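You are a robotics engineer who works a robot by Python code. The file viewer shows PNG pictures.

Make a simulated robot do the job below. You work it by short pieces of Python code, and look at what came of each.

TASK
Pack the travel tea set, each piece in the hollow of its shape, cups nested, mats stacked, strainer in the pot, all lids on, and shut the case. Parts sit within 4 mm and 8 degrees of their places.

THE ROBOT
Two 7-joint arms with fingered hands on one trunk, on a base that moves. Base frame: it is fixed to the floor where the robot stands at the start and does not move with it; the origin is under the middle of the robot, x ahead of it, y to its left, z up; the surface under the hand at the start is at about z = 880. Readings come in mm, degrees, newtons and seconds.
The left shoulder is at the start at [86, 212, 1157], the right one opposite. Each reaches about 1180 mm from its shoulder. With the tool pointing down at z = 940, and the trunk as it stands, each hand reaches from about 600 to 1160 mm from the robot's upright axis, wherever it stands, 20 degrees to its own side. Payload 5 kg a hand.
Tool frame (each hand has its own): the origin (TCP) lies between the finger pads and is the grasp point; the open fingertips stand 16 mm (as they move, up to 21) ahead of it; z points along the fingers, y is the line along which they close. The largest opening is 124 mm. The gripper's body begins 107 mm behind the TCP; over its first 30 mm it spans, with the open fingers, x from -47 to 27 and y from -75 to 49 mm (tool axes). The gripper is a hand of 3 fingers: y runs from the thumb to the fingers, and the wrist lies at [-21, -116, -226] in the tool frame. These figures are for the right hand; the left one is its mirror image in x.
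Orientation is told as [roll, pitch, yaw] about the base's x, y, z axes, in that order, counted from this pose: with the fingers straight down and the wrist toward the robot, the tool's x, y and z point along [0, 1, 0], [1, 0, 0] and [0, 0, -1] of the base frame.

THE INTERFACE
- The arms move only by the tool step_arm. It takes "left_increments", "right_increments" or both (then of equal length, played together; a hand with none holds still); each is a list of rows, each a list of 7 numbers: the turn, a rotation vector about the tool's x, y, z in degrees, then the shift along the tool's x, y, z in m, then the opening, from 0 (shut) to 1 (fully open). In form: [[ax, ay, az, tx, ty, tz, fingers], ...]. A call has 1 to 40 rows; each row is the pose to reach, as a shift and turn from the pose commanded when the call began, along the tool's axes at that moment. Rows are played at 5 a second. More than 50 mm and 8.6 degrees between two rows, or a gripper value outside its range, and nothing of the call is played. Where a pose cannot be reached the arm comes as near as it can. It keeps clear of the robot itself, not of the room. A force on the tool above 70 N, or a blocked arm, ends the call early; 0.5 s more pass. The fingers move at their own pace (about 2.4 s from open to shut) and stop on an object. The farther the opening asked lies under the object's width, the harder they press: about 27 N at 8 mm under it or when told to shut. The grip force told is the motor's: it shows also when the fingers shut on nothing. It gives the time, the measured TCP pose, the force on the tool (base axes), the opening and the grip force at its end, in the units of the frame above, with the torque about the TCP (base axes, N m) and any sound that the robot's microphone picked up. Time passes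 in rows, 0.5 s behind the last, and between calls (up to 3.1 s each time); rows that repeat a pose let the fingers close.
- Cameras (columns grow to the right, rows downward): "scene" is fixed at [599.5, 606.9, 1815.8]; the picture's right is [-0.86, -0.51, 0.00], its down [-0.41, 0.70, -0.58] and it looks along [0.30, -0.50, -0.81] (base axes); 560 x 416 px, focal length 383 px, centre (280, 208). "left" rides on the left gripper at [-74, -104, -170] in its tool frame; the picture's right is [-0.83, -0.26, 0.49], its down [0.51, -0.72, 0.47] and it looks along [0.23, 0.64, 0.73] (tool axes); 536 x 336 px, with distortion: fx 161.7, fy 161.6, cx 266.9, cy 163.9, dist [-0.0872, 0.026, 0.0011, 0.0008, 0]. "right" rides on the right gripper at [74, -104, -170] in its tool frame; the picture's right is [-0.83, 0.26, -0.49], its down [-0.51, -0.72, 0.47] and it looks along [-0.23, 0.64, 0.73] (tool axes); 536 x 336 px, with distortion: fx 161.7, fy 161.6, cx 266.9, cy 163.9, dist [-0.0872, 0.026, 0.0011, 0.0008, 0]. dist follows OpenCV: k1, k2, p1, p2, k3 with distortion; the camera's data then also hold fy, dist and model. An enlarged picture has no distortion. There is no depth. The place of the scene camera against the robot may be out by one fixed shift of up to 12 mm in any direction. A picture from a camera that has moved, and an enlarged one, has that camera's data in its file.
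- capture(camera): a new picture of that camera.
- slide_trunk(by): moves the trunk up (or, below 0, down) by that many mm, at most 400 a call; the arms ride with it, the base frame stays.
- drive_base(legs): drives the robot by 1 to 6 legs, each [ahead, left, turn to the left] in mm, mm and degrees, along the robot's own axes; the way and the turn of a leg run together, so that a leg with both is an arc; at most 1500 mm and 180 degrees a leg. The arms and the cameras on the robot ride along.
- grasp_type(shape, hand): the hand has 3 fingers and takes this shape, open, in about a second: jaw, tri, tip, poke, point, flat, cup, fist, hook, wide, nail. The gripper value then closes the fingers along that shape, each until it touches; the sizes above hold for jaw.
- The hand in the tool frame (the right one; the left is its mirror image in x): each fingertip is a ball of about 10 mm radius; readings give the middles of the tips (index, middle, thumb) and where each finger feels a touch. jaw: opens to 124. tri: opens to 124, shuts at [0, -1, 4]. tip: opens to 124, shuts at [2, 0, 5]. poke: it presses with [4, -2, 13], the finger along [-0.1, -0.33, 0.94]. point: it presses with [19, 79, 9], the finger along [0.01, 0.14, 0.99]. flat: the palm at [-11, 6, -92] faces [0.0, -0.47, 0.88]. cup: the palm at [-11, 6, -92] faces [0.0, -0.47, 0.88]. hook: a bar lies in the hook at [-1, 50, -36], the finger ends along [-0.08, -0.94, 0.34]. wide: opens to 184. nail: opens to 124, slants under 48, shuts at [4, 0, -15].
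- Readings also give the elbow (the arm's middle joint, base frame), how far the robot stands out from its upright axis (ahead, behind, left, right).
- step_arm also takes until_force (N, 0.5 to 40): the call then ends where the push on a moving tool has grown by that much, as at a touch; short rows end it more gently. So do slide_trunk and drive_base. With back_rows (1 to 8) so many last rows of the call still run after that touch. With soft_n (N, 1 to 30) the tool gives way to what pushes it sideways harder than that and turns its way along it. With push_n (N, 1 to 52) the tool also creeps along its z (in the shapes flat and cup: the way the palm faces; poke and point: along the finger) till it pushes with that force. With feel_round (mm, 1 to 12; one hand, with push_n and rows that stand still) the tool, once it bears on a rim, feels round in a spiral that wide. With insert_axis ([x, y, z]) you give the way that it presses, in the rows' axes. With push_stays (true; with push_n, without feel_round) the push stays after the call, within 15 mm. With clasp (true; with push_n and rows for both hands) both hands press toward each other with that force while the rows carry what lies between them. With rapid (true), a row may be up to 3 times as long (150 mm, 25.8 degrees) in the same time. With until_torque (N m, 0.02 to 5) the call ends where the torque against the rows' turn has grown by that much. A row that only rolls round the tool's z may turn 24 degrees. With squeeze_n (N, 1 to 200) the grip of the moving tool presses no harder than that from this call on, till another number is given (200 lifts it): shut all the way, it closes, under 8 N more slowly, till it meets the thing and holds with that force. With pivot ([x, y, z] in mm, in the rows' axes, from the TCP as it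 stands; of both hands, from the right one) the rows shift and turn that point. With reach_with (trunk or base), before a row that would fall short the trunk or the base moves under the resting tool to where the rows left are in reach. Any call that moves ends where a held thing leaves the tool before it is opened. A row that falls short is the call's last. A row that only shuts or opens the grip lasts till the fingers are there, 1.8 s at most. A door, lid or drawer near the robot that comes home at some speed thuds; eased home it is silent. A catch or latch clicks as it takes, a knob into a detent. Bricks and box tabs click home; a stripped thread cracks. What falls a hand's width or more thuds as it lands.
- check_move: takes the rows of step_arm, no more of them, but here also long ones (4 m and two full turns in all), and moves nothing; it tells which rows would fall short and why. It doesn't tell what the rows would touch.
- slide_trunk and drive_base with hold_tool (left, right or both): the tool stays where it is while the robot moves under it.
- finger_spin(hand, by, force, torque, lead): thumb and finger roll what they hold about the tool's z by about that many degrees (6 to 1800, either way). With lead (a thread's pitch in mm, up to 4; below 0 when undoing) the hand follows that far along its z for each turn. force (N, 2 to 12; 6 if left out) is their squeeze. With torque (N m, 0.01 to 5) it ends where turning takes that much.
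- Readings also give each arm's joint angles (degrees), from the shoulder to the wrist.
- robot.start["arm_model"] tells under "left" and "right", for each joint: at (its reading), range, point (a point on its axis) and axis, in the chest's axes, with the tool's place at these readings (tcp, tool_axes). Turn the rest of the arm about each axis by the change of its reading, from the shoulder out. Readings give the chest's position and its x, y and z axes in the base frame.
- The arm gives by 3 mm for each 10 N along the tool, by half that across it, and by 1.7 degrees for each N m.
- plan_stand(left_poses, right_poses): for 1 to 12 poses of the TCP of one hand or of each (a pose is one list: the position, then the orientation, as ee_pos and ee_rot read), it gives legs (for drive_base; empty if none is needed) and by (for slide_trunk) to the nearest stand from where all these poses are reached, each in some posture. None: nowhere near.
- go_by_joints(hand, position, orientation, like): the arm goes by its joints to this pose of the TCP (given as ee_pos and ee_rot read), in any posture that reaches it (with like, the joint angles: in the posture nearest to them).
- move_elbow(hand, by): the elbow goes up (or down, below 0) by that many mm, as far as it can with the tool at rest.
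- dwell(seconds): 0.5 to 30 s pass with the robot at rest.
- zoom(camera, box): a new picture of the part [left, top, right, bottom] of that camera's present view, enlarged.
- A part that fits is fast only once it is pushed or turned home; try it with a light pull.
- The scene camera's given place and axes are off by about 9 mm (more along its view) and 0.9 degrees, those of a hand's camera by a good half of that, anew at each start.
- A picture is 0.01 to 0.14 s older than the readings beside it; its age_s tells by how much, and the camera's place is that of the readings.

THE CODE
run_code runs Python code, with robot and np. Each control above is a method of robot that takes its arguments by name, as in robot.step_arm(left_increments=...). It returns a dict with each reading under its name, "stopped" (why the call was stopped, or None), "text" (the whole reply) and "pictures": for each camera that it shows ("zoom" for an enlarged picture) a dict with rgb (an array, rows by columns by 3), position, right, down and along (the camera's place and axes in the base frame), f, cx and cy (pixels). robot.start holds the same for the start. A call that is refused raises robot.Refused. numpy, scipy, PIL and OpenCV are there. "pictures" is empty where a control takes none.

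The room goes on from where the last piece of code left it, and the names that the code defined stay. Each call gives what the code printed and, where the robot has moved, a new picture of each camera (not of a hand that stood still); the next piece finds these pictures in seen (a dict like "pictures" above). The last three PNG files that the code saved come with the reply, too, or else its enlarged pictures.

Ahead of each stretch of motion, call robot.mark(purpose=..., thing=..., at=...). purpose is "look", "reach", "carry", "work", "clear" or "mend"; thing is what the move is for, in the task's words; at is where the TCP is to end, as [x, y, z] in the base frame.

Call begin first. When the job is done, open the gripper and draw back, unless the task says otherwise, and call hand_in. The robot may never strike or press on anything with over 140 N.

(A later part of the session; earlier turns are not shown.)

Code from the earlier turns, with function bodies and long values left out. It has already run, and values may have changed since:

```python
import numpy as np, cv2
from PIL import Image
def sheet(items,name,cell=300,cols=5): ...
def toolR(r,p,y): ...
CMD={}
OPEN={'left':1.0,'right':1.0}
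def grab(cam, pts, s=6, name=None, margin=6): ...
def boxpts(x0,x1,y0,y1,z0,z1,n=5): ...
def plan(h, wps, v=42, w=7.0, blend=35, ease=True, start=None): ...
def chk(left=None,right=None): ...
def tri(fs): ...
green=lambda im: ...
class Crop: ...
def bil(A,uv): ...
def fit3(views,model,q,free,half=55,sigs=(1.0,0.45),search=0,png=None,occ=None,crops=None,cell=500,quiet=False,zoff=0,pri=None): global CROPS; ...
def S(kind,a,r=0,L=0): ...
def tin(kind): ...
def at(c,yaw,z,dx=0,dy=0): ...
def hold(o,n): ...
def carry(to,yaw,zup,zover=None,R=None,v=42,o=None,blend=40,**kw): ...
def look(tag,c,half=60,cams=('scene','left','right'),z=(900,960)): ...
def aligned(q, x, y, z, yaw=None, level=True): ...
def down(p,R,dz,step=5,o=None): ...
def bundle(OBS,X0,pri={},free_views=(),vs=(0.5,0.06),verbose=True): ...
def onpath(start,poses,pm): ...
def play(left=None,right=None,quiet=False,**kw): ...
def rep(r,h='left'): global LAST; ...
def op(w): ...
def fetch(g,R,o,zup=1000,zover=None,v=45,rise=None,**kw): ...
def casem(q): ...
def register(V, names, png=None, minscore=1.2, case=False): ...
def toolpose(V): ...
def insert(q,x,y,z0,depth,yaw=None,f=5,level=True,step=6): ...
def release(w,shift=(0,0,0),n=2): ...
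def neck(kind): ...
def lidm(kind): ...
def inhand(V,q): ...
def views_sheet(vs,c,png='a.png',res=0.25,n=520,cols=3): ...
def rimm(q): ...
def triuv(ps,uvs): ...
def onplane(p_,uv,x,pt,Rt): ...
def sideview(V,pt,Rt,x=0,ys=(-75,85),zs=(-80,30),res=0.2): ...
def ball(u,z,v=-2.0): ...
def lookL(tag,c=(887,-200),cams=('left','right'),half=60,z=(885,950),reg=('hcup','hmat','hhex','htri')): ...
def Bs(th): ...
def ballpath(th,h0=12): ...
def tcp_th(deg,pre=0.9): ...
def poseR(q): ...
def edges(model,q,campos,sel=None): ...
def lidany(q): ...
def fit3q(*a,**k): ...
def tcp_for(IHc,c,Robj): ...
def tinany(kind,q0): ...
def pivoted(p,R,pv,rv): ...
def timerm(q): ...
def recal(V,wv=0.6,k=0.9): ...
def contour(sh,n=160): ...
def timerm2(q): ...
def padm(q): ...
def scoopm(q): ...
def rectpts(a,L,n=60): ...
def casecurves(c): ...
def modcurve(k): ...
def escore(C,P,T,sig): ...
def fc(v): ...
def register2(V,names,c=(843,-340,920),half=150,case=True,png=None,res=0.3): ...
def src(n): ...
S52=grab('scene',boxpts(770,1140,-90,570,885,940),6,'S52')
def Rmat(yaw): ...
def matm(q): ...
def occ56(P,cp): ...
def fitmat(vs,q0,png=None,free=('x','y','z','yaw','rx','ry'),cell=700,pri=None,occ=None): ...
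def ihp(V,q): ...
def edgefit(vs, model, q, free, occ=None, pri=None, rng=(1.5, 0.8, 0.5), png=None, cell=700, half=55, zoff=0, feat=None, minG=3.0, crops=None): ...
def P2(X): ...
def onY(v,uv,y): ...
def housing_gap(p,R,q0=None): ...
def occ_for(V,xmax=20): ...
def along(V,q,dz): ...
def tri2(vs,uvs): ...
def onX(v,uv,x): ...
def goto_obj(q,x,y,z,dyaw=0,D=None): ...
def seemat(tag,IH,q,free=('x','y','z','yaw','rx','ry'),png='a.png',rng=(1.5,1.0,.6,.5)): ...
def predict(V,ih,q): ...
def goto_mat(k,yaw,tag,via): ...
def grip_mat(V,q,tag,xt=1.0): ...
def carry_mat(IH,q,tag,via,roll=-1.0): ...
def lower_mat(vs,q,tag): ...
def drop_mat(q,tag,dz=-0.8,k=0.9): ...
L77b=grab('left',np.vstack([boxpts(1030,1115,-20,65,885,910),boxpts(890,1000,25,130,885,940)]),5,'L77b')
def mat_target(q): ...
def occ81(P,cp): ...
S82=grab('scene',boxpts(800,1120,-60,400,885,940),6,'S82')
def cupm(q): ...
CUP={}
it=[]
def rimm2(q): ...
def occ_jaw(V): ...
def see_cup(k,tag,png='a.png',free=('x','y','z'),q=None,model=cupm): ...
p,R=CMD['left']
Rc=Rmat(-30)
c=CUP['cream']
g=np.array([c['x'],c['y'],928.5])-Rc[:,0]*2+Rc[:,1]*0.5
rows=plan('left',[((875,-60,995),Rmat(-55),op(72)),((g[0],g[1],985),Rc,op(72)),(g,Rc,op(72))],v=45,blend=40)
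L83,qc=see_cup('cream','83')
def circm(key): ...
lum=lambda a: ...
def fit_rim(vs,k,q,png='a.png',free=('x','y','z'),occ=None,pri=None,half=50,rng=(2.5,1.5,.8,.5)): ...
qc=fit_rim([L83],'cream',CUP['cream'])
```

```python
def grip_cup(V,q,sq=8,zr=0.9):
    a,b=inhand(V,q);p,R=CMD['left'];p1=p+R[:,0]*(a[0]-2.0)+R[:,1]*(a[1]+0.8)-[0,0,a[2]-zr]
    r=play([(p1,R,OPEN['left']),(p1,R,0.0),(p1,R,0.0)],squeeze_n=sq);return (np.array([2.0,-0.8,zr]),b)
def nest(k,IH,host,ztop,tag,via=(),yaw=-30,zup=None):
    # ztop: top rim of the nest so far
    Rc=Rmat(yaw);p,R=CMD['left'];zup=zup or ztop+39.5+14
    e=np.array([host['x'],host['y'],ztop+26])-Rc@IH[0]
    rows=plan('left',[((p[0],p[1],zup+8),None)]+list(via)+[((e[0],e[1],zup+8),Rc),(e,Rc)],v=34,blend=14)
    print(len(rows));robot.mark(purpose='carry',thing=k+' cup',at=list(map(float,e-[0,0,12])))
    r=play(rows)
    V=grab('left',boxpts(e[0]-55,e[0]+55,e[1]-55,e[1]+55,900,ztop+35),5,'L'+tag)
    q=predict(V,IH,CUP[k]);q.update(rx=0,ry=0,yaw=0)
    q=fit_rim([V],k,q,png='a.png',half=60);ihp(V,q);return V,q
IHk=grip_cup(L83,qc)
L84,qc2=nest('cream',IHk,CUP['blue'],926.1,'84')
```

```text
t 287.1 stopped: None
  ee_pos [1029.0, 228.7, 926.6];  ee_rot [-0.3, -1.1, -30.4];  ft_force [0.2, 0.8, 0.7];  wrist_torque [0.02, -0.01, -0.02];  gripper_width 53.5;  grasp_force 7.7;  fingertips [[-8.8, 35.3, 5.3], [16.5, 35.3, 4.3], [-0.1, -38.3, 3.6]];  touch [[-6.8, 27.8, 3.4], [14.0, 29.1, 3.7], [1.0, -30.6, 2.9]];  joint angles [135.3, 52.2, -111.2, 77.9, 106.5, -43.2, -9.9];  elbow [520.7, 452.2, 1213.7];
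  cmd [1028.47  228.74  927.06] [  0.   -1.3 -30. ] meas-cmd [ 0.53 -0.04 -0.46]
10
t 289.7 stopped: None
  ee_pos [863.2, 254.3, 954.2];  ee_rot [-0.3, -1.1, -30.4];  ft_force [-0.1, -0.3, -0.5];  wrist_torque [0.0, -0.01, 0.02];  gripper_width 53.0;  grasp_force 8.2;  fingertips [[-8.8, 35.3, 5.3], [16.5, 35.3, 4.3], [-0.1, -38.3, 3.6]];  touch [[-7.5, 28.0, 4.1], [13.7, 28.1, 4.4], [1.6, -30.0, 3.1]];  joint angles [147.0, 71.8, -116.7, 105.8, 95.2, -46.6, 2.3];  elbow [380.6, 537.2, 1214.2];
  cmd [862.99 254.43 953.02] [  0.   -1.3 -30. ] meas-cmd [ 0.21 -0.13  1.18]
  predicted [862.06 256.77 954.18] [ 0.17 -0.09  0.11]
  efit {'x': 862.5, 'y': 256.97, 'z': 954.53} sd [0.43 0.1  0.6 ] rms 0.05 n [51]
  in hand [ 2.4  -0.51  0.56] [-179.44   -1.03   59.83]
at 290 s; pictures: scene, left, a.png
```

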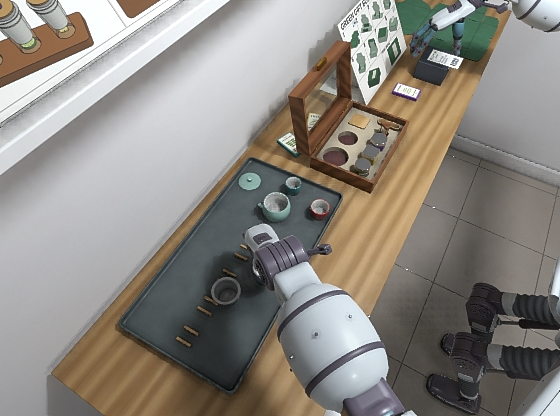

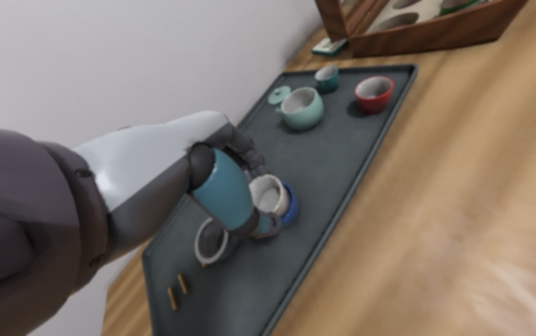

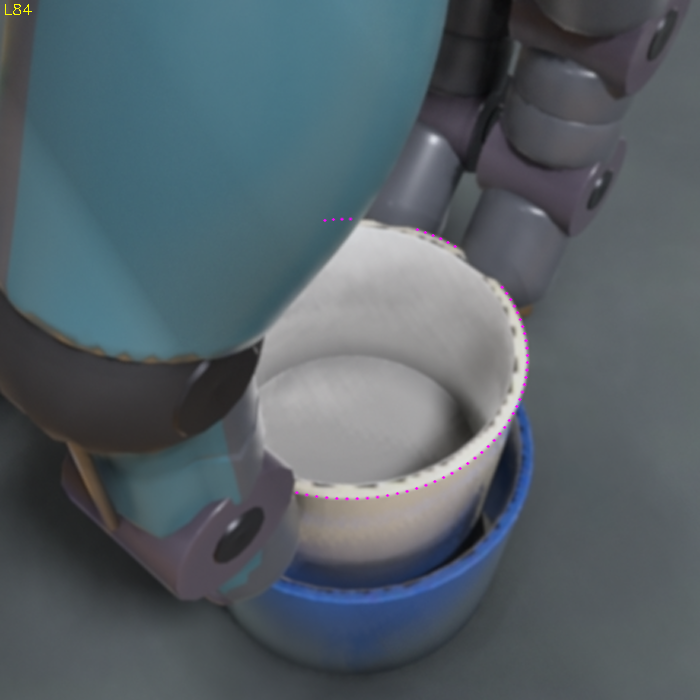

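```python
def occ_host(V,q,rad):
    oj=occ_jaw(V)
    def occ(P,cp):
        out=oj(P,cp)
        for dz in np.arange(0,40,4.):   # hidden behind the held cup
            z=q['z']-dz;t=(z-cp[2])/(P[:,2]-cp[2]);X=cp+t[:,None]*(P-cp)
            out|=(t<0.995)&(np.hypot(X[:,0]-q['x'],X[:,1]-q['y'])<rad-dz*0.109+0.3)
        return out
    return occ
qb=fit3q([L84],cupm,CUP['blue'],('x','y'),half=55,zoff=0,occ=occ_host(L84,qc2,30.5))
qb=fit3q([L84],cupm,qb,('x','y','z'),half=55,zoff=0,occ=occ_host(L84,qc2,30.5),png='a.png',cell=800)
```

```text
fit {'x': 863.9, 'y': 256.14, 'z': 926.1, 'yaw': 0.0, 'a': 34.0, 'ai': 32.0, 'ab': 29.7, 'h': 39.5, 'rx': 0.0, 'ry': 0.0}
  fit {'x': 865.81, 'y': 255.82, 'z': 922.45, 'yaw': 0.0, 'a': 34.0, 'ai': 32.0, 'ab': 29.7, 'h': 39.5, 'rx': 0.0, 'ry': 0.0}
at 290 s; pictures: a.png
```

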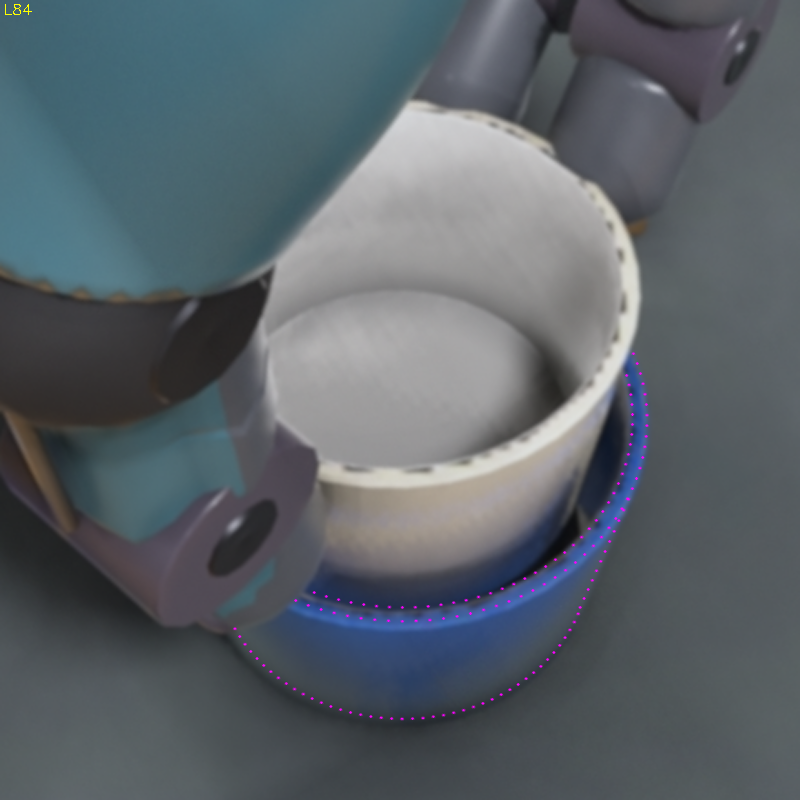

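```python
qb=fit3q([L84],rimm2,CUP['blue'],('x','y'),half=55,zoff=0,occ=occ_host(L84,qc2,30.5),png='a.png',cell=800)
qb2=edgefit([L84],circm('a'),qb,('x','y'),occ=occ_host(L84,qc2,30.5),feat=lambda a:a[...,2],rng=(1.2,.6),png='b.png',cell=800)
```

```text
fit {'x': 863.76, 'y': 256.12, 'z': 926.1, 'yaw': 0.0, 'a': 34.0, 'ai': 32.0, 'ab': 29.7, 'h': 39.5, 'rx': 0.0, 'ry': 0.0}
  efit {'x': 862.53, 'y': 256.22} sd [0.06 0.06] rms 0.04 n [44]
at 290 s; pictures: a.png, b.png
```

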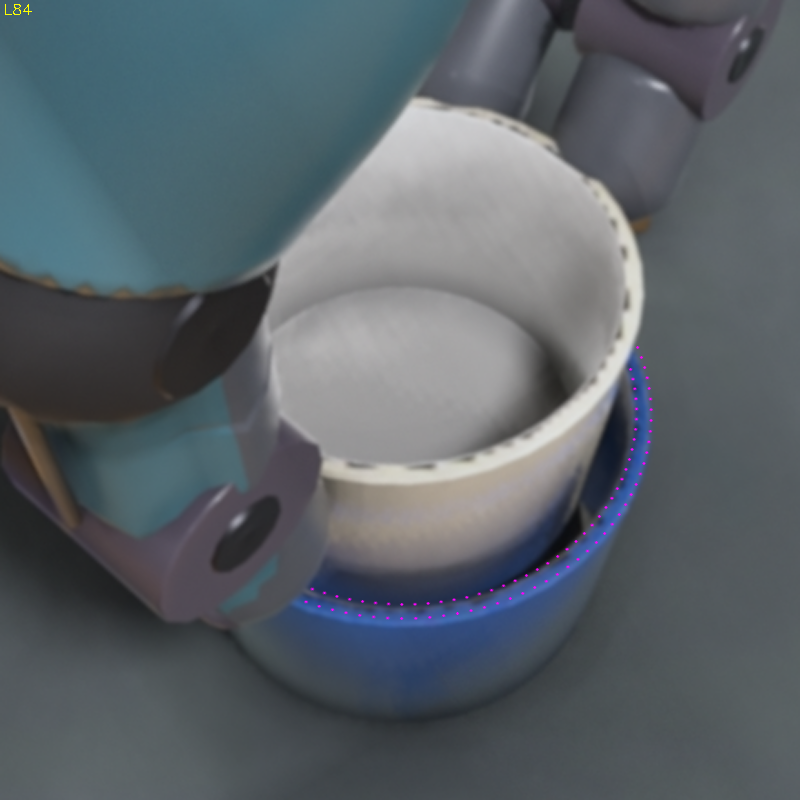

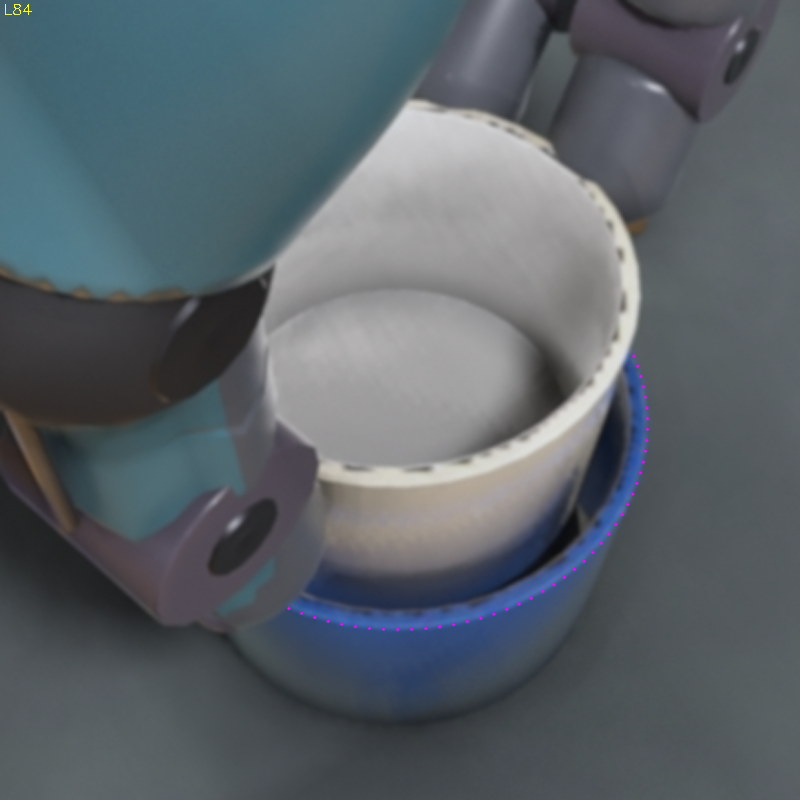

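```python
def seat_cup(q,host,ztop,wopen,k):
    p,R=CMD['left'];d=np.array([host['x']-q['x'],host['y']-q['y'],0]);dz=q['z']-(ztop+10.0)
    zs=[dz-12,dz-7.5,dz-4.5,dz-2,dz];print('down',dz,d)
    r=play([(p+d-[0,0,z],R,0.0) for z in zs if z>1],until_force=2.5)
    p,R=CMD['left'];robot.mark(purpose='clear',thing=k+' cup',at=list(map(float,p)))
    r=play([(p,R,op(wopen))]*2,squeeze_n=200)
seat_cup(qc2,qb2,926.1,68,'cream')
L85=grab('left',boxpts(810,920,200,310,885,945),5,'L85')
qc3=fit_rim([L85],'cream',dict(qc2,x=862.5,y=256.3,z=930),png='a.png',half=55,rng=(3,2,1,.5));ihp(L85,qc3)
qb3=edgefit([L85],circm('a'),qb2,('x','y'),occ=occ_host(L85,qc3,30.5),feat=lambda a:a[...,2]-a[...,0],rng=(1.5,.6))
```

```text
down 18.426677035715898 [ 0.03 -0.75  0.  ]
t 291.5 stopped: stopped in row 5 (left hand): the force on the tool changed by as much as was asked; the commanded pose now lies on the row's line, as far along as the tool got
  ee_pos [863.0, 254.6, 937.7];  ee_rot [-0.3, -1.1, -30.3];  ft_force [-0.9, 0.0, 1.6];  wrist_torque [0.02, 0.05, -0.06];  gripper_width 53.0;  grasp_force 8.1;  fingertips [[-8.8, 35.3, 5.3], [16.5, 35.3, 4.3], [-0.1, -38.3, 3.6]];  touch [[-6.8, 28.0, 3.8], [14.4, 27.6, 4.1], [1.0, -30.7, 4.9]];  joint angles [145.4, 71.7, -116.7, 105.8, 94.2, -45.3, 2.5];  elbow [380.6, 538.6, 1210.5];
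  cmd [863.02 253.68 937.7 ] [  0.   -1.3 -30. ] meas-cmd [-0.02  0.92  0.  ]
t 293.0 stopped: None
  ee_pos [863.2, 254.5, 937.4];  ee_rot [-0.3, -1.1, -30.4];  ft_force [0.1, -0.3, -0.5];  wrist_torque [0.0, 0.01, -0.02];  gripper_width 67.8;  grasp_force 0.0;  fingertips [[-9.1, 44.1, 5.2], [15.8, 44.6, 4.9], [0.2, -46.4, 4.0]];  touch None;  joint angles [145.3, 71.8, -116.7, 105.8, 94.1, -45.1, 2.5];  elbow [380.6, 538.6, 1210.5];
  cmd [863.02 253.68 937.7 ] [  0.   -1.3 -30. ] meas-cmd [ 0.18  0.82 -0.3 ]
  efit {'x': 864.13, 'y': 257.24, 'z': 932.86} sd [0.3  0.08 0.41] rms 0.06 n [68]
  in hand [ 3.15 -0.63  5.91] [-179.4    -0.98   59.8 ]
  efit {'x': 863.56, 'y': 256.09} sd [0.06 0.06] rms 0.07 n [49]
at 293 s; pictures: scene, left, a.png
```

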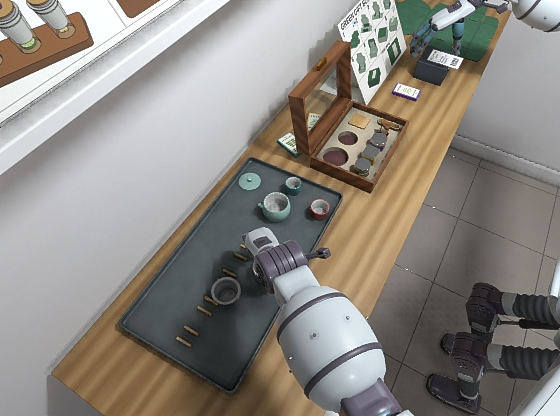

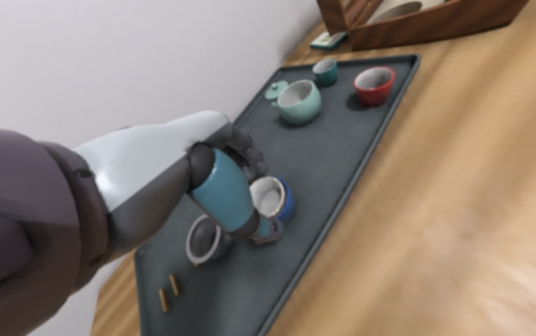

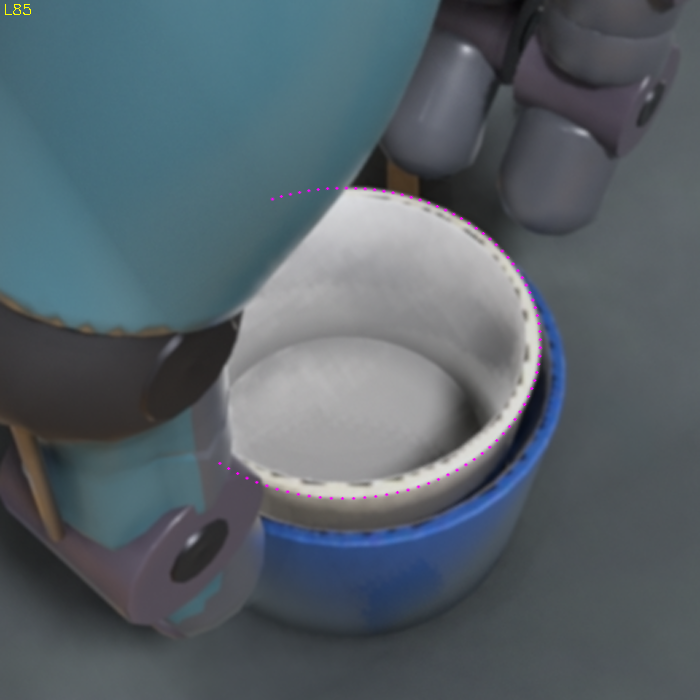

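```python
def goto_cup(k,tag,w,yaw=-30,zup=972):
    Rc=Rmat(yaw);c=CUP[k];g=np.array([c['x'],c['y'],927.3])-Rc[:,0]*2+Rc[:,1]*0.8;p,R=CMD['left']
    rows=plan('left',[((p[0],p[1],zup),None),((g[0],g[1],zup),Rc,op(w)),(g,Rc,op(w))],v=36,blend=16)
    print(len(rows));robot.mark(purpose='reach',thing=k+' cup',at=list(map(float,g)));r=play(rows)
    V=grab('left',boxpts(c['x']-50,c['x']+50,c['y']-50,c['y']+50,885,935),5,'L'+tag)
    q=fit_rim([V],k,c);ihp(V,q);return V,q
L86,qr=goto_cup('red','86',64.5)
S86=grab('scene',boxpts(820,910,210,300,885,945),6,'S86');views_sheet([S86],(863,257,925),'b.png',res=0.15,n=700,cols=1)
```

```text
11
t 295.7 stopped: None
  ee_pos [834.3, 15.4, 926.8];  ee_rot [-0.3, -1.1, -30.4];  ft_force [0.7, 0.2, -0.4];  wrist_torque [-0.01, -0.08, 0.01];  gripper_width 65.9;  grasp_force 0.0;  fingertips [[-8.8, 41.8, 4.6], [16.2, 41.5, 5.1], [0.1, -44.4, 3.6]];  touch None;  joint angles [142.7, 53.4, -115.2, 118.4, 70.1, -45.9, 44.7];  elbow [503.8, 456.7, 1249.2];
  cmd [832.97  15.25 927.32] [  0.   -1.3 -30. ] meas-cmd [ 1.33  0.15 -0.52]
  efit {'x': 832.34, 'y': 16.86, 'z': 928.29} sd [0.26 0.06 0.36] rms 0.08 n [79]
  in hand [ 1.45 -0.42  1.44] [-179.37   -0.96   59.68]
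at 296 s; pictures: scene, left, a.png, b.png
```

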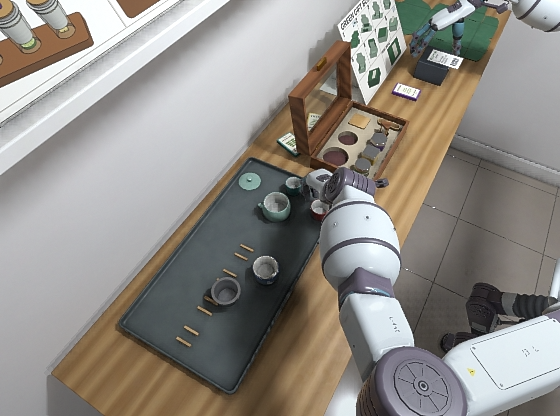

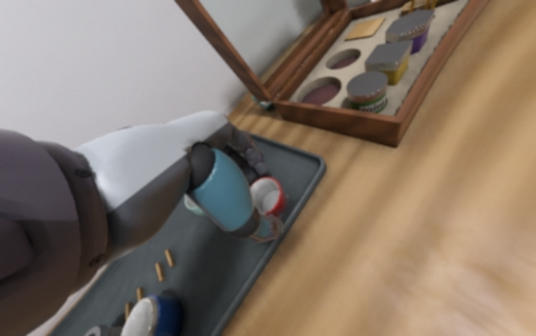

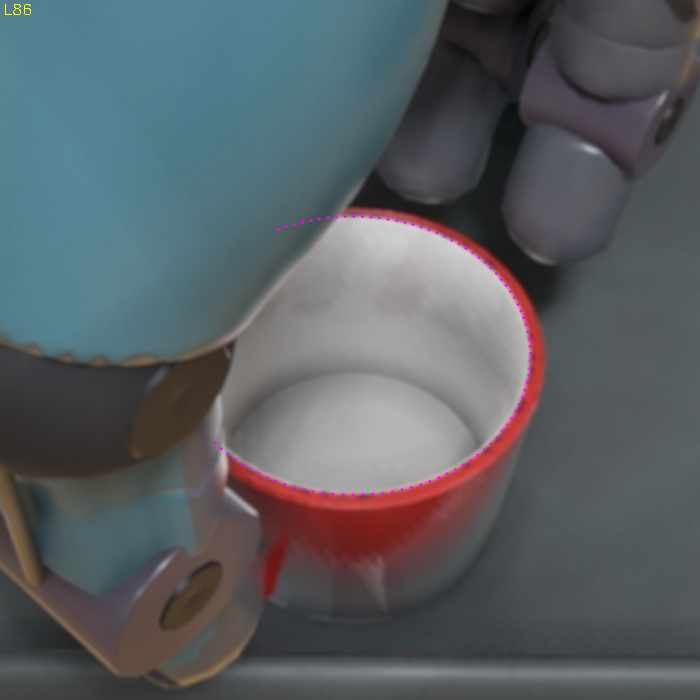

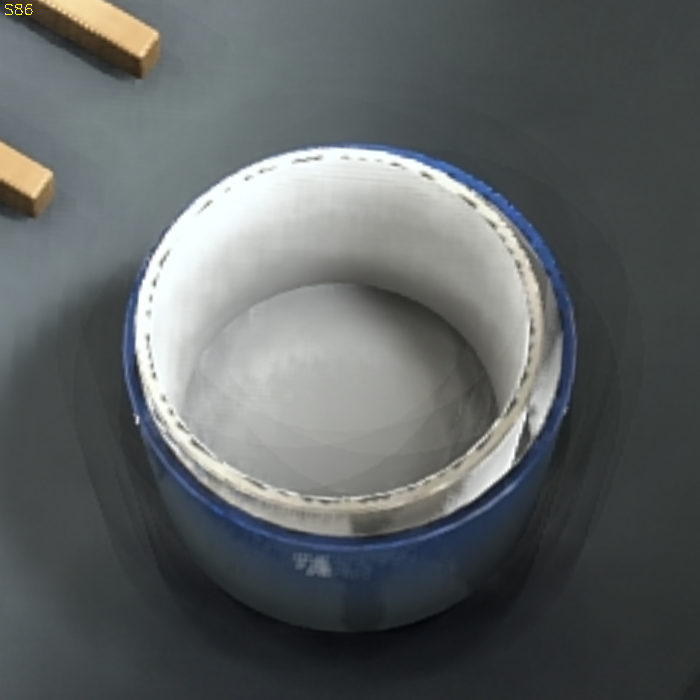

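```python
cs=edgefit([S86],circm('a'),dict(CUP['cream'],x=864.3,y=257.5,z=932.1),('x','y'),feat=lum,rng=(1.5,.8,.5))
bs=edgefit([S86],circm('a'),CUP['blue'],('x','y'),feat=lambda a:a[...,2]-a[...,0],rng=(1.2,.6),occ=lambda P,cp:np.zeros(len(P),bool))
IHk=grip_cup(L86,qr)
host=dict(x=863.3+0.4*(cs['x']-863.3),y=256.6+0.4*(cs['y']-256.6)-0.5)
L87,qr2=nest('red',IHk,host,932.1,'87')
qh=edgefit([L87],circm('a'),dict(cs),('x','y'),occ=occ_host(L87,qr2,27.0),feat=lum,rng=(2,1.2,.6),png='b.png')
qb4=edgefit([L87],circm('a'),CUP['blue'],('x','y'),occ=occ_host(L87,dict(qh),30.5),feat=lambda a:a[...,2],rng=(1.5,.6),png='c.png')
```

```text
efit {'x': 864.35, 'y': 257.82} sd [0.05 0.05] rms 0.25 n [112]
  efit {'x': 863.39, 'y': 256.71} sd [0.08 0.06] rms 0.2 n [113]
t 297.4 stopped: None
  ee_pos [833.9, 15.1, 927.5];  ee_rot [-0.3, -1.1, -30.4];  ft_force [-0.4, -0.2, -0.5];  wrist_torque [0.02, -0.01, 0.01];  gripper_width 46.8;  grasp_force 7.8;  fingertips [[-9.3, 32.2, 4.5], [16.5, 32.0, 4.8], [0.0, -34.4, 3.2]];  touch [[-7.1, 25.0, 3.7], [11.8, 25.2, 4.5], [0.7, -26.3, 3.0]];  joint angles [142.6, 53.3, -115.1, 118.3, 70.1, -45.9, 44.8];  elbow [506.7, 457.1, 1244.8];
  cmd [833.02  14.58 926.79] [  0.   -1.3 -30. ] meas-cmd [0.88 0.52 0.71]
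12
t 300.3 stopped: None
  ee_pos [862.6, 254.6, 958.8];  ee_rot [-0.2, -0.9, -29.9];  ft_force [0.1, 0.6, -0.8];  wrist_torque [0.01, 0.02, 0.04];  gripper_width 45.6;  grasp_force 8.3;  fingertips [[-7.7, 31.1, 5.9], [15.4, 32.0, 5.0], [0.4, -34.8, 3.8]];  touch [[-6.8, 24.4, 4.6], [12.5, 24.2, 4.2], [1.2, -27.8, 2.7]];  joint angles [147.4, 71.7, -116.2, 105.9, 94.8, -47.6, 3.1];  elbow [376.5, 536.2, 1211.4];
  cmd [863.39 254.47 959.02] [  0.   -1.3 -30. ] meas-cmd [-0.79  0.13 -0.22]
  predicted [863.31 256.1  958.92] [0.31 0.16 0.51]
  efit {'x': 863.85, 'y': 256.17, 'z': 958.7} sd [0.4  0.08 0.53] rms 0.06 n [60]
  in hand [ 2.33 -0.37  1.13] [-179.68   -0.8    60.2 ]
  efit {'x': 864.98, 'y': 256.82} sd [0.07 0.07] rms 0.08 n [42]
  efit {'x': 863.95, 'y': 255.75} sd [0.06 0.06] rms 0.07 n [51]
at 300 s; pictures: scene, left, a.png, b.png, c.png
```

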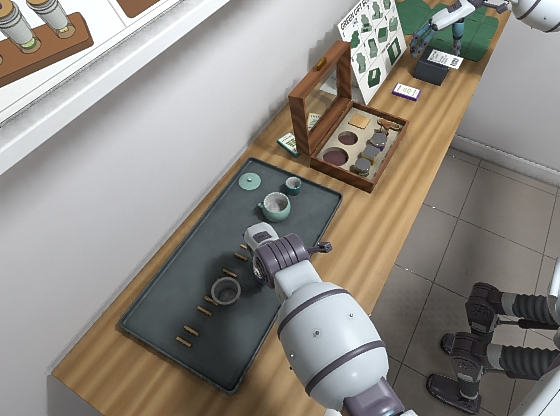

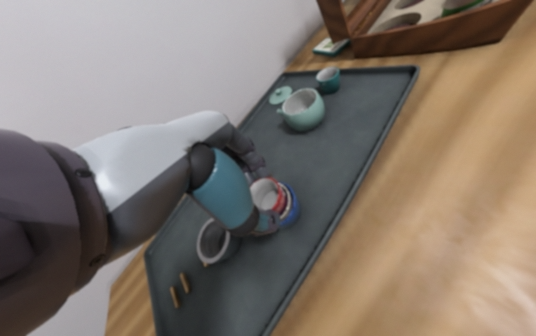

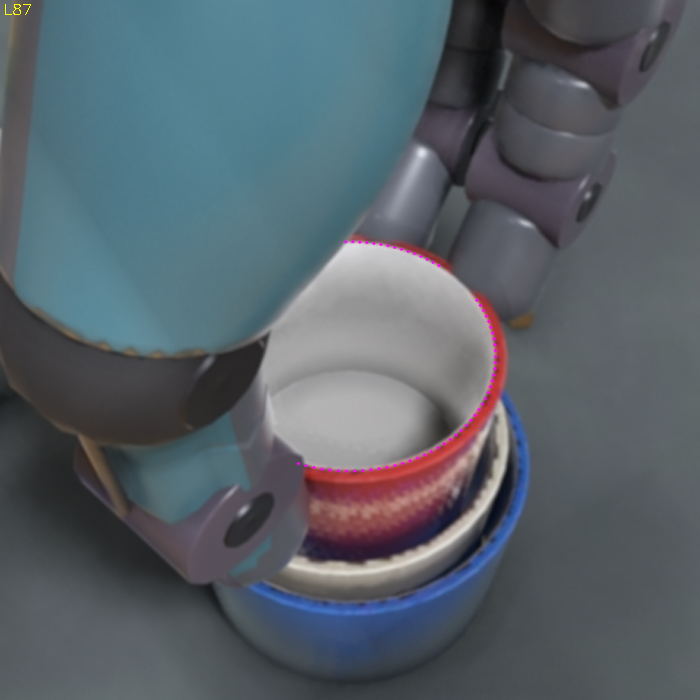

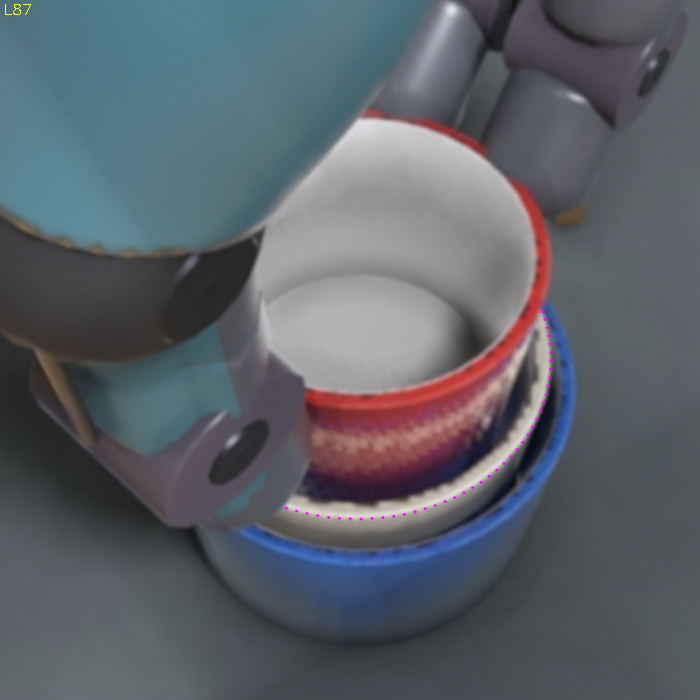

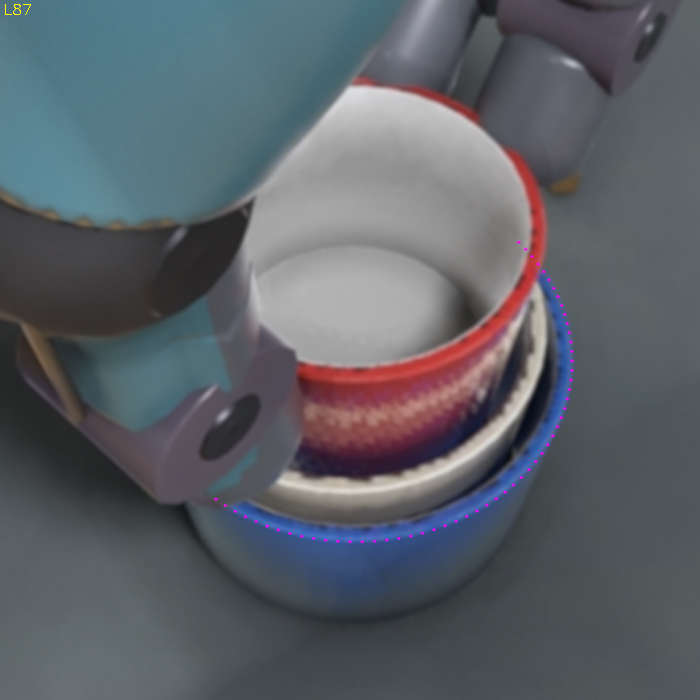

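```python
seat_cup(qr2,dict(x=863.95,y=255.8),932.1,60,'red')
L88=grab('left',boxpts(810,920,200,310,885,950),5,'L88')
qr3=fit_rim([L88],'red',dict(qr2,x=864,y=256.3,z=938.1),png='a.png',half=55,rng=(3,2,1,.5));ihp(L88,qr3)
```

```text
down 16.596546110809527 [ 0.1  -0.37  0.  ]
t 302.1 stopped: stopped in row 5 (left hand): the force on the tool changed by as much as was asked; the commanded pose now lies on the row's line, as far along as the tool got
  ee_pos [863.7, 254.4, 945.4];  ee_rot [-0.1, -0.9, -29.9];  ft_force [0.9, 0.6, 0.8];  wrist_torque [0.0, -0.01, 0.01];  gripper_width 45.6;  grasp_force 7.7;  fingertips [[-7.7, 31.1, 5.9], [16.5, 31.0, 4.4], [0.4, -34.8, 3.8]];  touch [[-5.2, 23.6, 4.1], [11.9, 25.0, 6.0], [1.1, -27.2, 3.5]];  joint angles [145.9, 71.7, -116.2, 105.9, 93.8, -46.3, 3.3];  elbow [380.0, 537.7, 1209.5];
  cmd [863.49 254.1  945.4 ] [  0.   -1.3 -30. ] meas-cmd [0.21 0.3  0.  ]
t 303.6 stopped: None
  ee_pos [863.8, 254.4, 945.2];  ee_rot [-0.1, -0.9, -29.9];  ft_force [-0.2, 0.2, -0.7];  wrist_torque [0.0, 0.0, -0.03];  gripper_width 59.8;  grasp_force 0.1;  fingertips [[-7.3, 40.5, 5.6], [15.5, 40.9, 5.2], [0.1, -42.1, 4.1]];  touch None;  joint angles [145.9, 71.7, -116.2, 105.9, 93.8, -46.3, 3.3];  elbow [380.0, 537.7, 1209.5];
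  cmd [863.49 254.1  945.4 ] [  0.   -1.3 -30. ] meas-cmd [ 0.31  0.3  -0.2 ]
  efit {'x': 863.64, 'y': 256.42, 'z': 940.14} sd [0.29 0.07 0.4 ] rms 0.08 n [78]
  in hand [ 2.03 -0.5   5.87] [-179.61   -0.9    60.16]
at 304 s; pictures: scene, left, a.png
```

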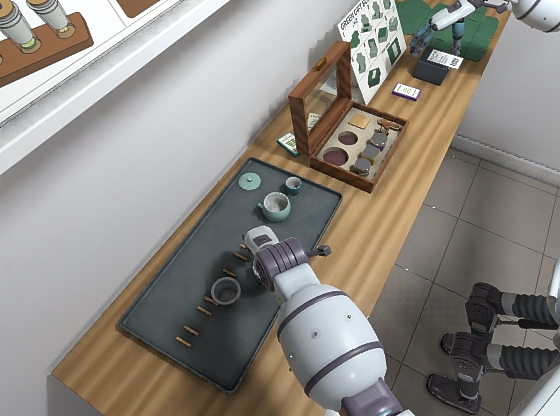

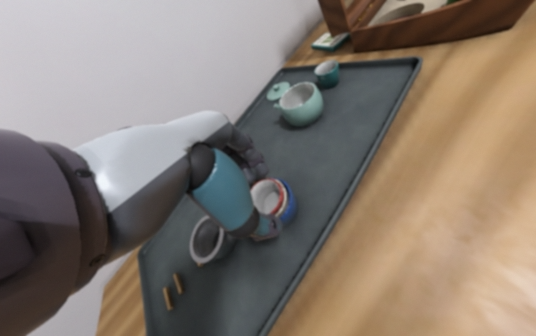

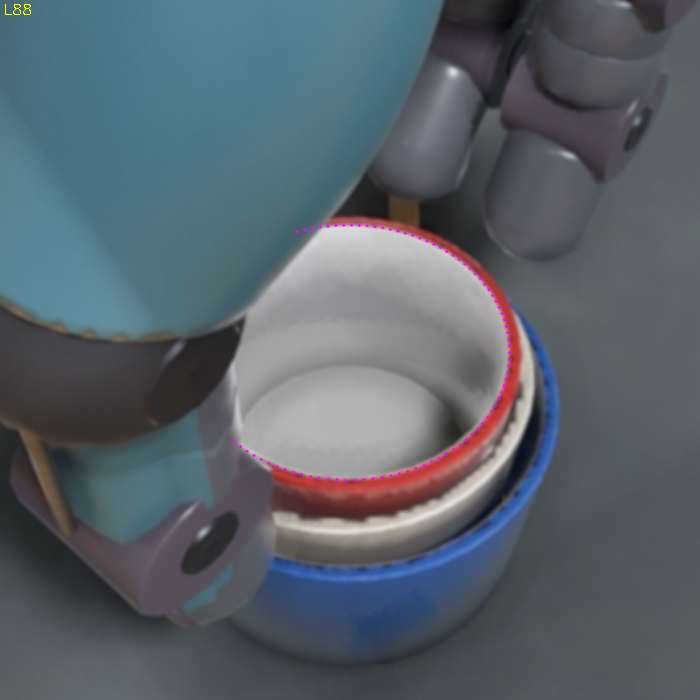

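```python
L89,qt=goto_cup('teal','89',60,zup=980)
S89=grab('scene',boxpts(820,910,210,300,885,950),6,'S89');views_sheet([S89],(863,257,925),'b.png',res=0.15,n=700,cols=1)
rs=edgefit([S89],circm('ai'),dict(CUP['red'],x=863.5,y=256.8,z=938.1),('x','y'),feat=lum,rng=(1.5,.8,.5))
```

```text
12
t 306.5 stopped: None
  ee_pos [940.4, -20.7, 925.8];  ee_rot [-0.1, -0.9, -29.9];  ft_force [0.3, -0.4, 0.3];  wrist_torque [0.0, -0.04, -0.01];  gripper_width 59.8;  grasp_force 0.1;  fingertips [[-7.3, 40.5, 5.6], [15.5, 40.9, 5.2], [0.1, -42.1, 4.1]];  touch None;  joint angles [140.1, 42.0, -114.4, 100.9, 78.3, -42.5, 37.1];  elbow [574.8, 387.3, 1251.9];
  cmd [940.72 -20.6  927.32] [  0.   -1.3 -30. ] meas-cmd [-0.32 -0.1  -1.52]
  efit {'x': 941.02, 'y': -18.22, 'z': 926.39} sd [0.29 0.06 0.38] rms 0.06 n [80]
  in hand [ 1.49 -0.46 -0.85] [-179.67   -0.91   60.21]
  efit {'x': 864.25, 'y': 256.59} sd [0.04 0.04] rms 0.07 n [120]
at 306 s; pictures: scene, left, a.png, b.png
```

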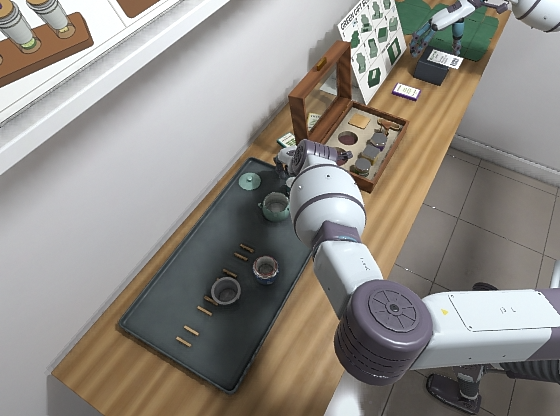

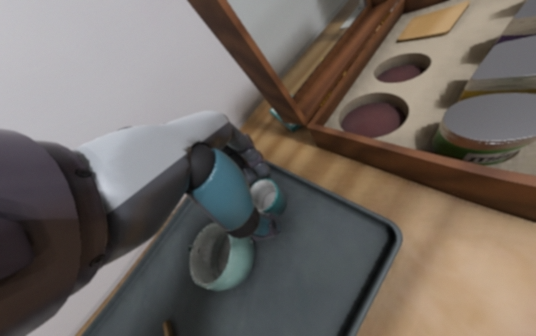

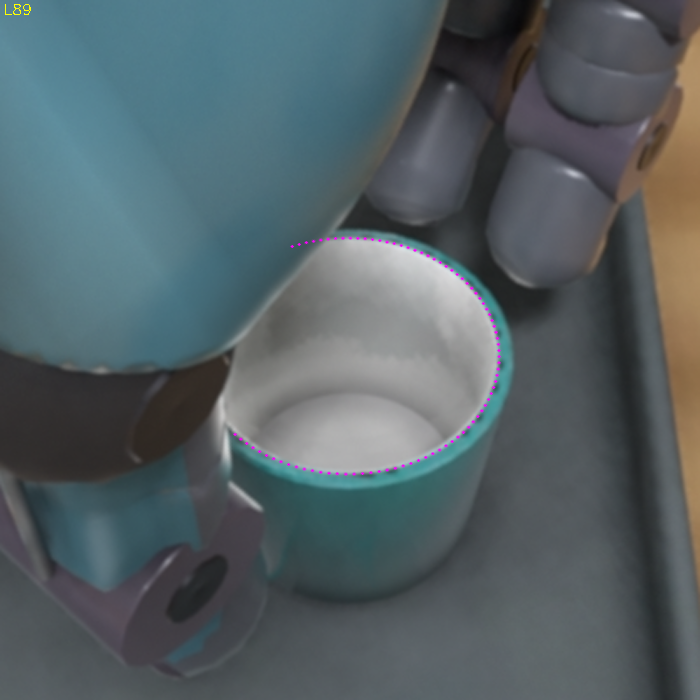

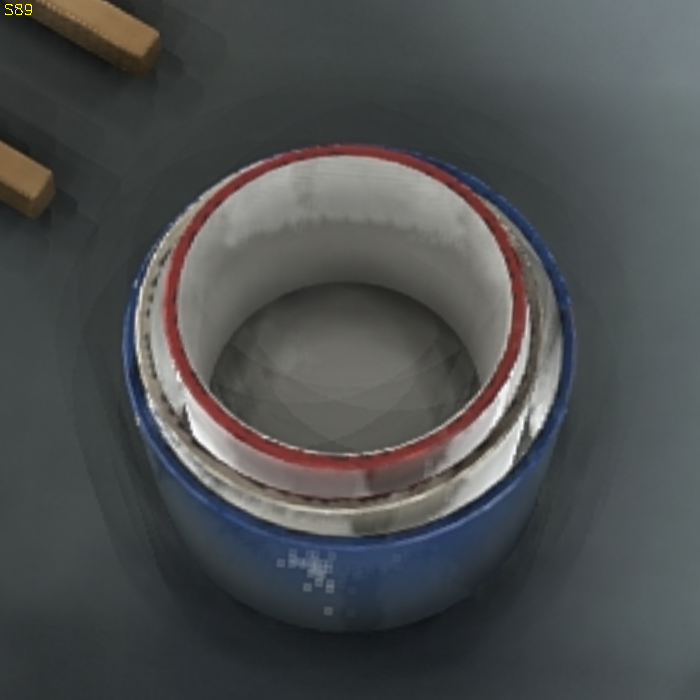

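```python
L89b=grab('left',boxpts(890,1000,25,130,885,942),5,'L89b')
IHk=grip_cup(L89,qt,zr=0.4)
L90,qt2=nest('teal',IHk,dict(x=863.5,y=256.2),938.1,'90')
qh=edgefit([L90],circm('a'),dict(rs),('x','y'),occ=occ_host(L90,qt2,23.5),feat=lambda a:a[...,0]-a[...,1],rng=(2,1.2,.6),png='b.png')
qb5=edgefit([L90],circm('a'),CUP['blue'],('x','y'),occ=occ_host(L90,dict(qh),29.5),feat=lambda a:a[...,2],rng=(1.5,.6),png='c.png')
```

```text
t 308.1 stopped: None
  ee_pos [940.4, -19.8, 926.6];  ee_rot [-0.1, -0.9, -29.9];  ft_force [0.5, -0.3, 0.3];  wrist_torque [-0.01, 0.01, 0.01];  gripper_width 38.7;  grasp_force 5.1;  fingertips [[-8.7, 29.2, 5.1], [16.4, 29.7, 5.0], [-1.0, -30.9, 3.8]];  touch [[-5.7, 21.8, 4.2], [13.2, 21.3, 4.3], [0.6, -22.7, 2.9]];  joint angles [140.2, 42.0, -114.3, 101.0, 78.3, -42.6, 37.1];  elbow [574.8, 387.3, 1251.9];
  cmd [940.76 -21.21 928.57] [  0.   -1.3 -30. ] meas-cmd [-0.36  1.41 -1.97]
14
t 311.2 stopped: None
  ee_pos [863.1, 254.2, 963.6];  ee_rot [-0.2, -0.9, -29.9];  ft_force [-0.3, -0.5, 0.4];  wrist_torque [-0.01, 0.01, 0.0];  gripper_width 37.3;  grasp_force 6.6;  fingertips [[-7.6, 27.9, 4.4], [16.3, 27.9, 4.9], [0.3, -31.2, 3.5]];  touch [[-5.3, 22.0, 3.6], [12.7, 20.6, 3.8], [0.7, -21.8, 3.2]];  joint angles [146.6, 71.9, -114.4, 105.9, 94.7, -48.6, 3.1];  elbow [376.8, 537.7, 1210.0];
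  cmd [863.18 254.07 964.52] [  0.   -1.3 -30. ] meas-cmd [-0.08  0.13 -0.92]
  predicted [863.19 256.99 961.83] [-0.04  0.14  0.  ]
  efit {'x': 865.79, 'y': 256.08, 'z': 960.49} sd [0.76 0.1  1.05] rms 0.12 n [47]
  in hand [2.5  1.88 1.78] [-179.63   -0.77   60.22]
  efit {'x': 863.45, 'y': 257.15} sd [0.07 0.08] rms 0.1 n [42]
  efit {'x': 862.7, 'y': 256.96} sd [0.05 0.05] rms 0.08 n [56]
at 311 s; pictures: scene, left, a.png, b.png, c.png
```

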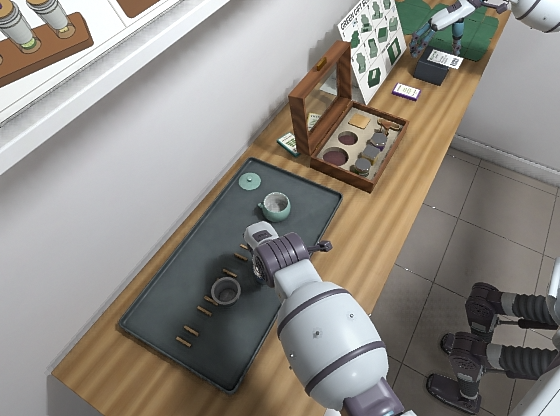

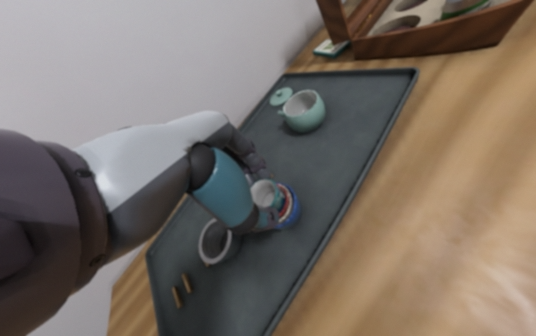

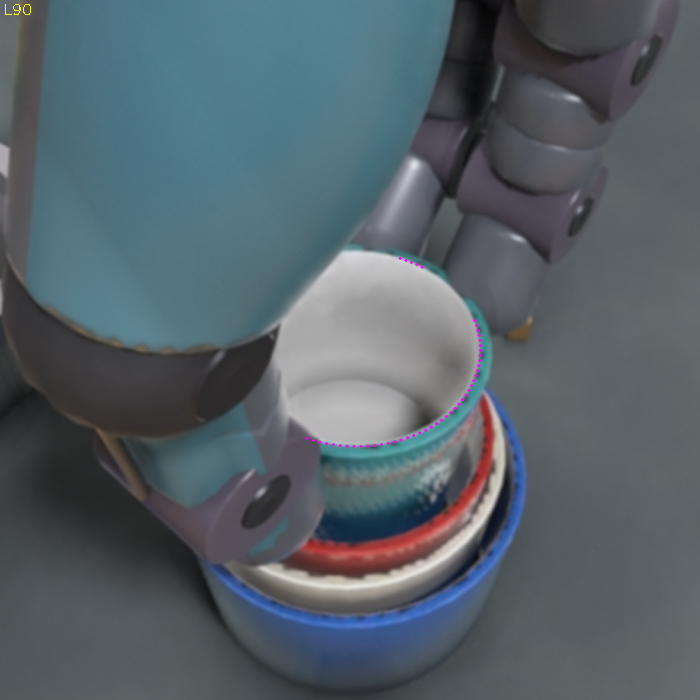

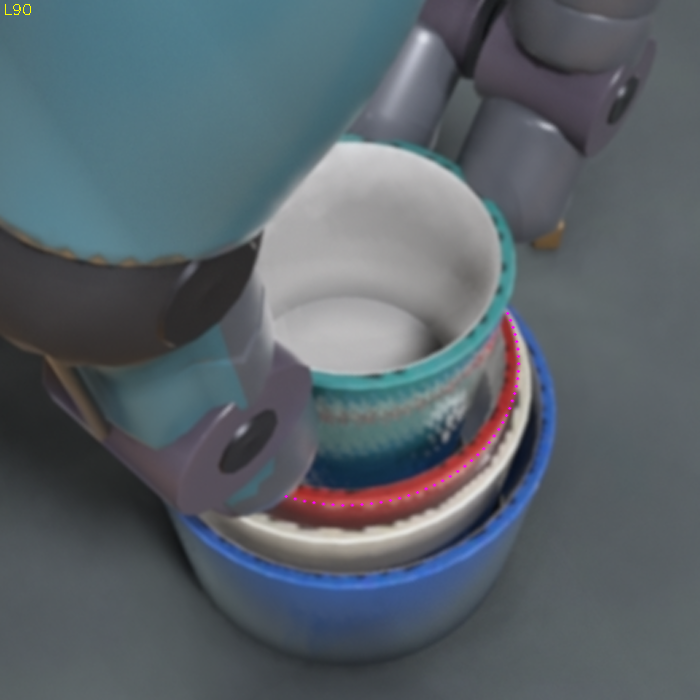

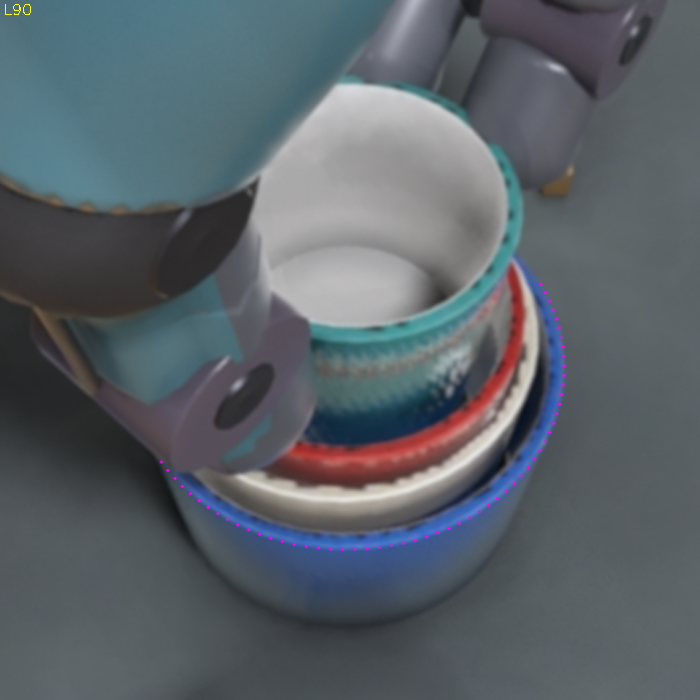

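```python
seat_cup(dict(qt2,x=864.5,y=256.4,z=962.2),dict(x=863.0,y=257.0),938.1,56,'teal')
L91=grab('left',boxpts(810,920,200,310,885,955),5,'L91')
qt3=fit_rim([L91],'teal',dict(qt2,x=863.3,y=256.8,z=944.1),png='a.png',half=55,rng=(3,2,1,.5));ihp(L91,qt3)
qb6=edgefit([L91],circm('a'),CUP['blue'],('x','y'),occ=occ_host(L91,dict(qh),29.5),feat=lambda a:a[...,2],rng=(1.5,.6));ihp(L91,qb6)
```

```text
down 14.100000000000023 [-1.5  0.6  0. ]
t 312.8 stopped: stopped in row 5 (left hand): the force on the tool changed by as much as was asked; the commanded pose now lies on the row's line, as far along as the tool got
  ee_pos [862.3, 256.4, 952.5];  ee_rot [-0.1, -1.0, -29.9];  ft_force [0.6, 0.0, 0.5];  wrist_torque [0.02, -0.03, 0.04];  gripper_width 37.2;  grasp_force 8.3;  fingertips [[-8.9, 27.8, 5.5], [16.3, 28.1, 4.7], [0.8, -30.8, 3.6]];  touch [[-6.0, 20.9, 4.3], [13.0, 21.3, 5.9], [1.5, -22.2, 2.8]];  joint angles [145.6, 72.1, -114.3, 106.1, 94.0, -47.7, 3.2];  elbow [375.7, 541.5, 1204.8];
  cmd [861.68 254.67 952.5 ] [  0.   -1.3 -30. ] meas-cmd [0.62 1.73 0.  ]
t 314.4 stopped: None
  ee_pos [862.4, 256.4, 952.4];  ee_rot [-0.1, -0.9, -29.9];  ft_force [0.1, -0.2, 0.6];  wrist_torque [0.01, -0.05, -0.01];  gripper_width 55.7;  grasp_force 0.0;  fingertips [[-9.0, 38.2, 5.0], [15.8, 38.8, 5.8], [0.7, -39.2, 3.9]];  touch None;  joint angles [145.6, 72.1, -114.3, 106.0, 94.0, -47.7, 3.2];  elbow [375.7, 541.5, 1204.8];
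  cmd [861.68 254.67 952.5 ] [  0.   -1.3 -30. ] meas-cmd [ 0.72  1.73 -0.1 ]
  efit {'x': 863.22, 'y': 258.06, 'z': 944.56} sd [0.3  0.06 0.4 ] rms 0.07 n [82]
  in hand [2.55 0.4  8.79] [-179.71   -0.89   60.18]
  efit {'x': 862.82, 'y': 257.23} sd [0.06 0.06] rms 0.04 n [46]
  in hand [ 1.58  0.17 27.24] [-179.71   -0.89   60.18]
at 314 s; pictures: scene, left, a.png
```

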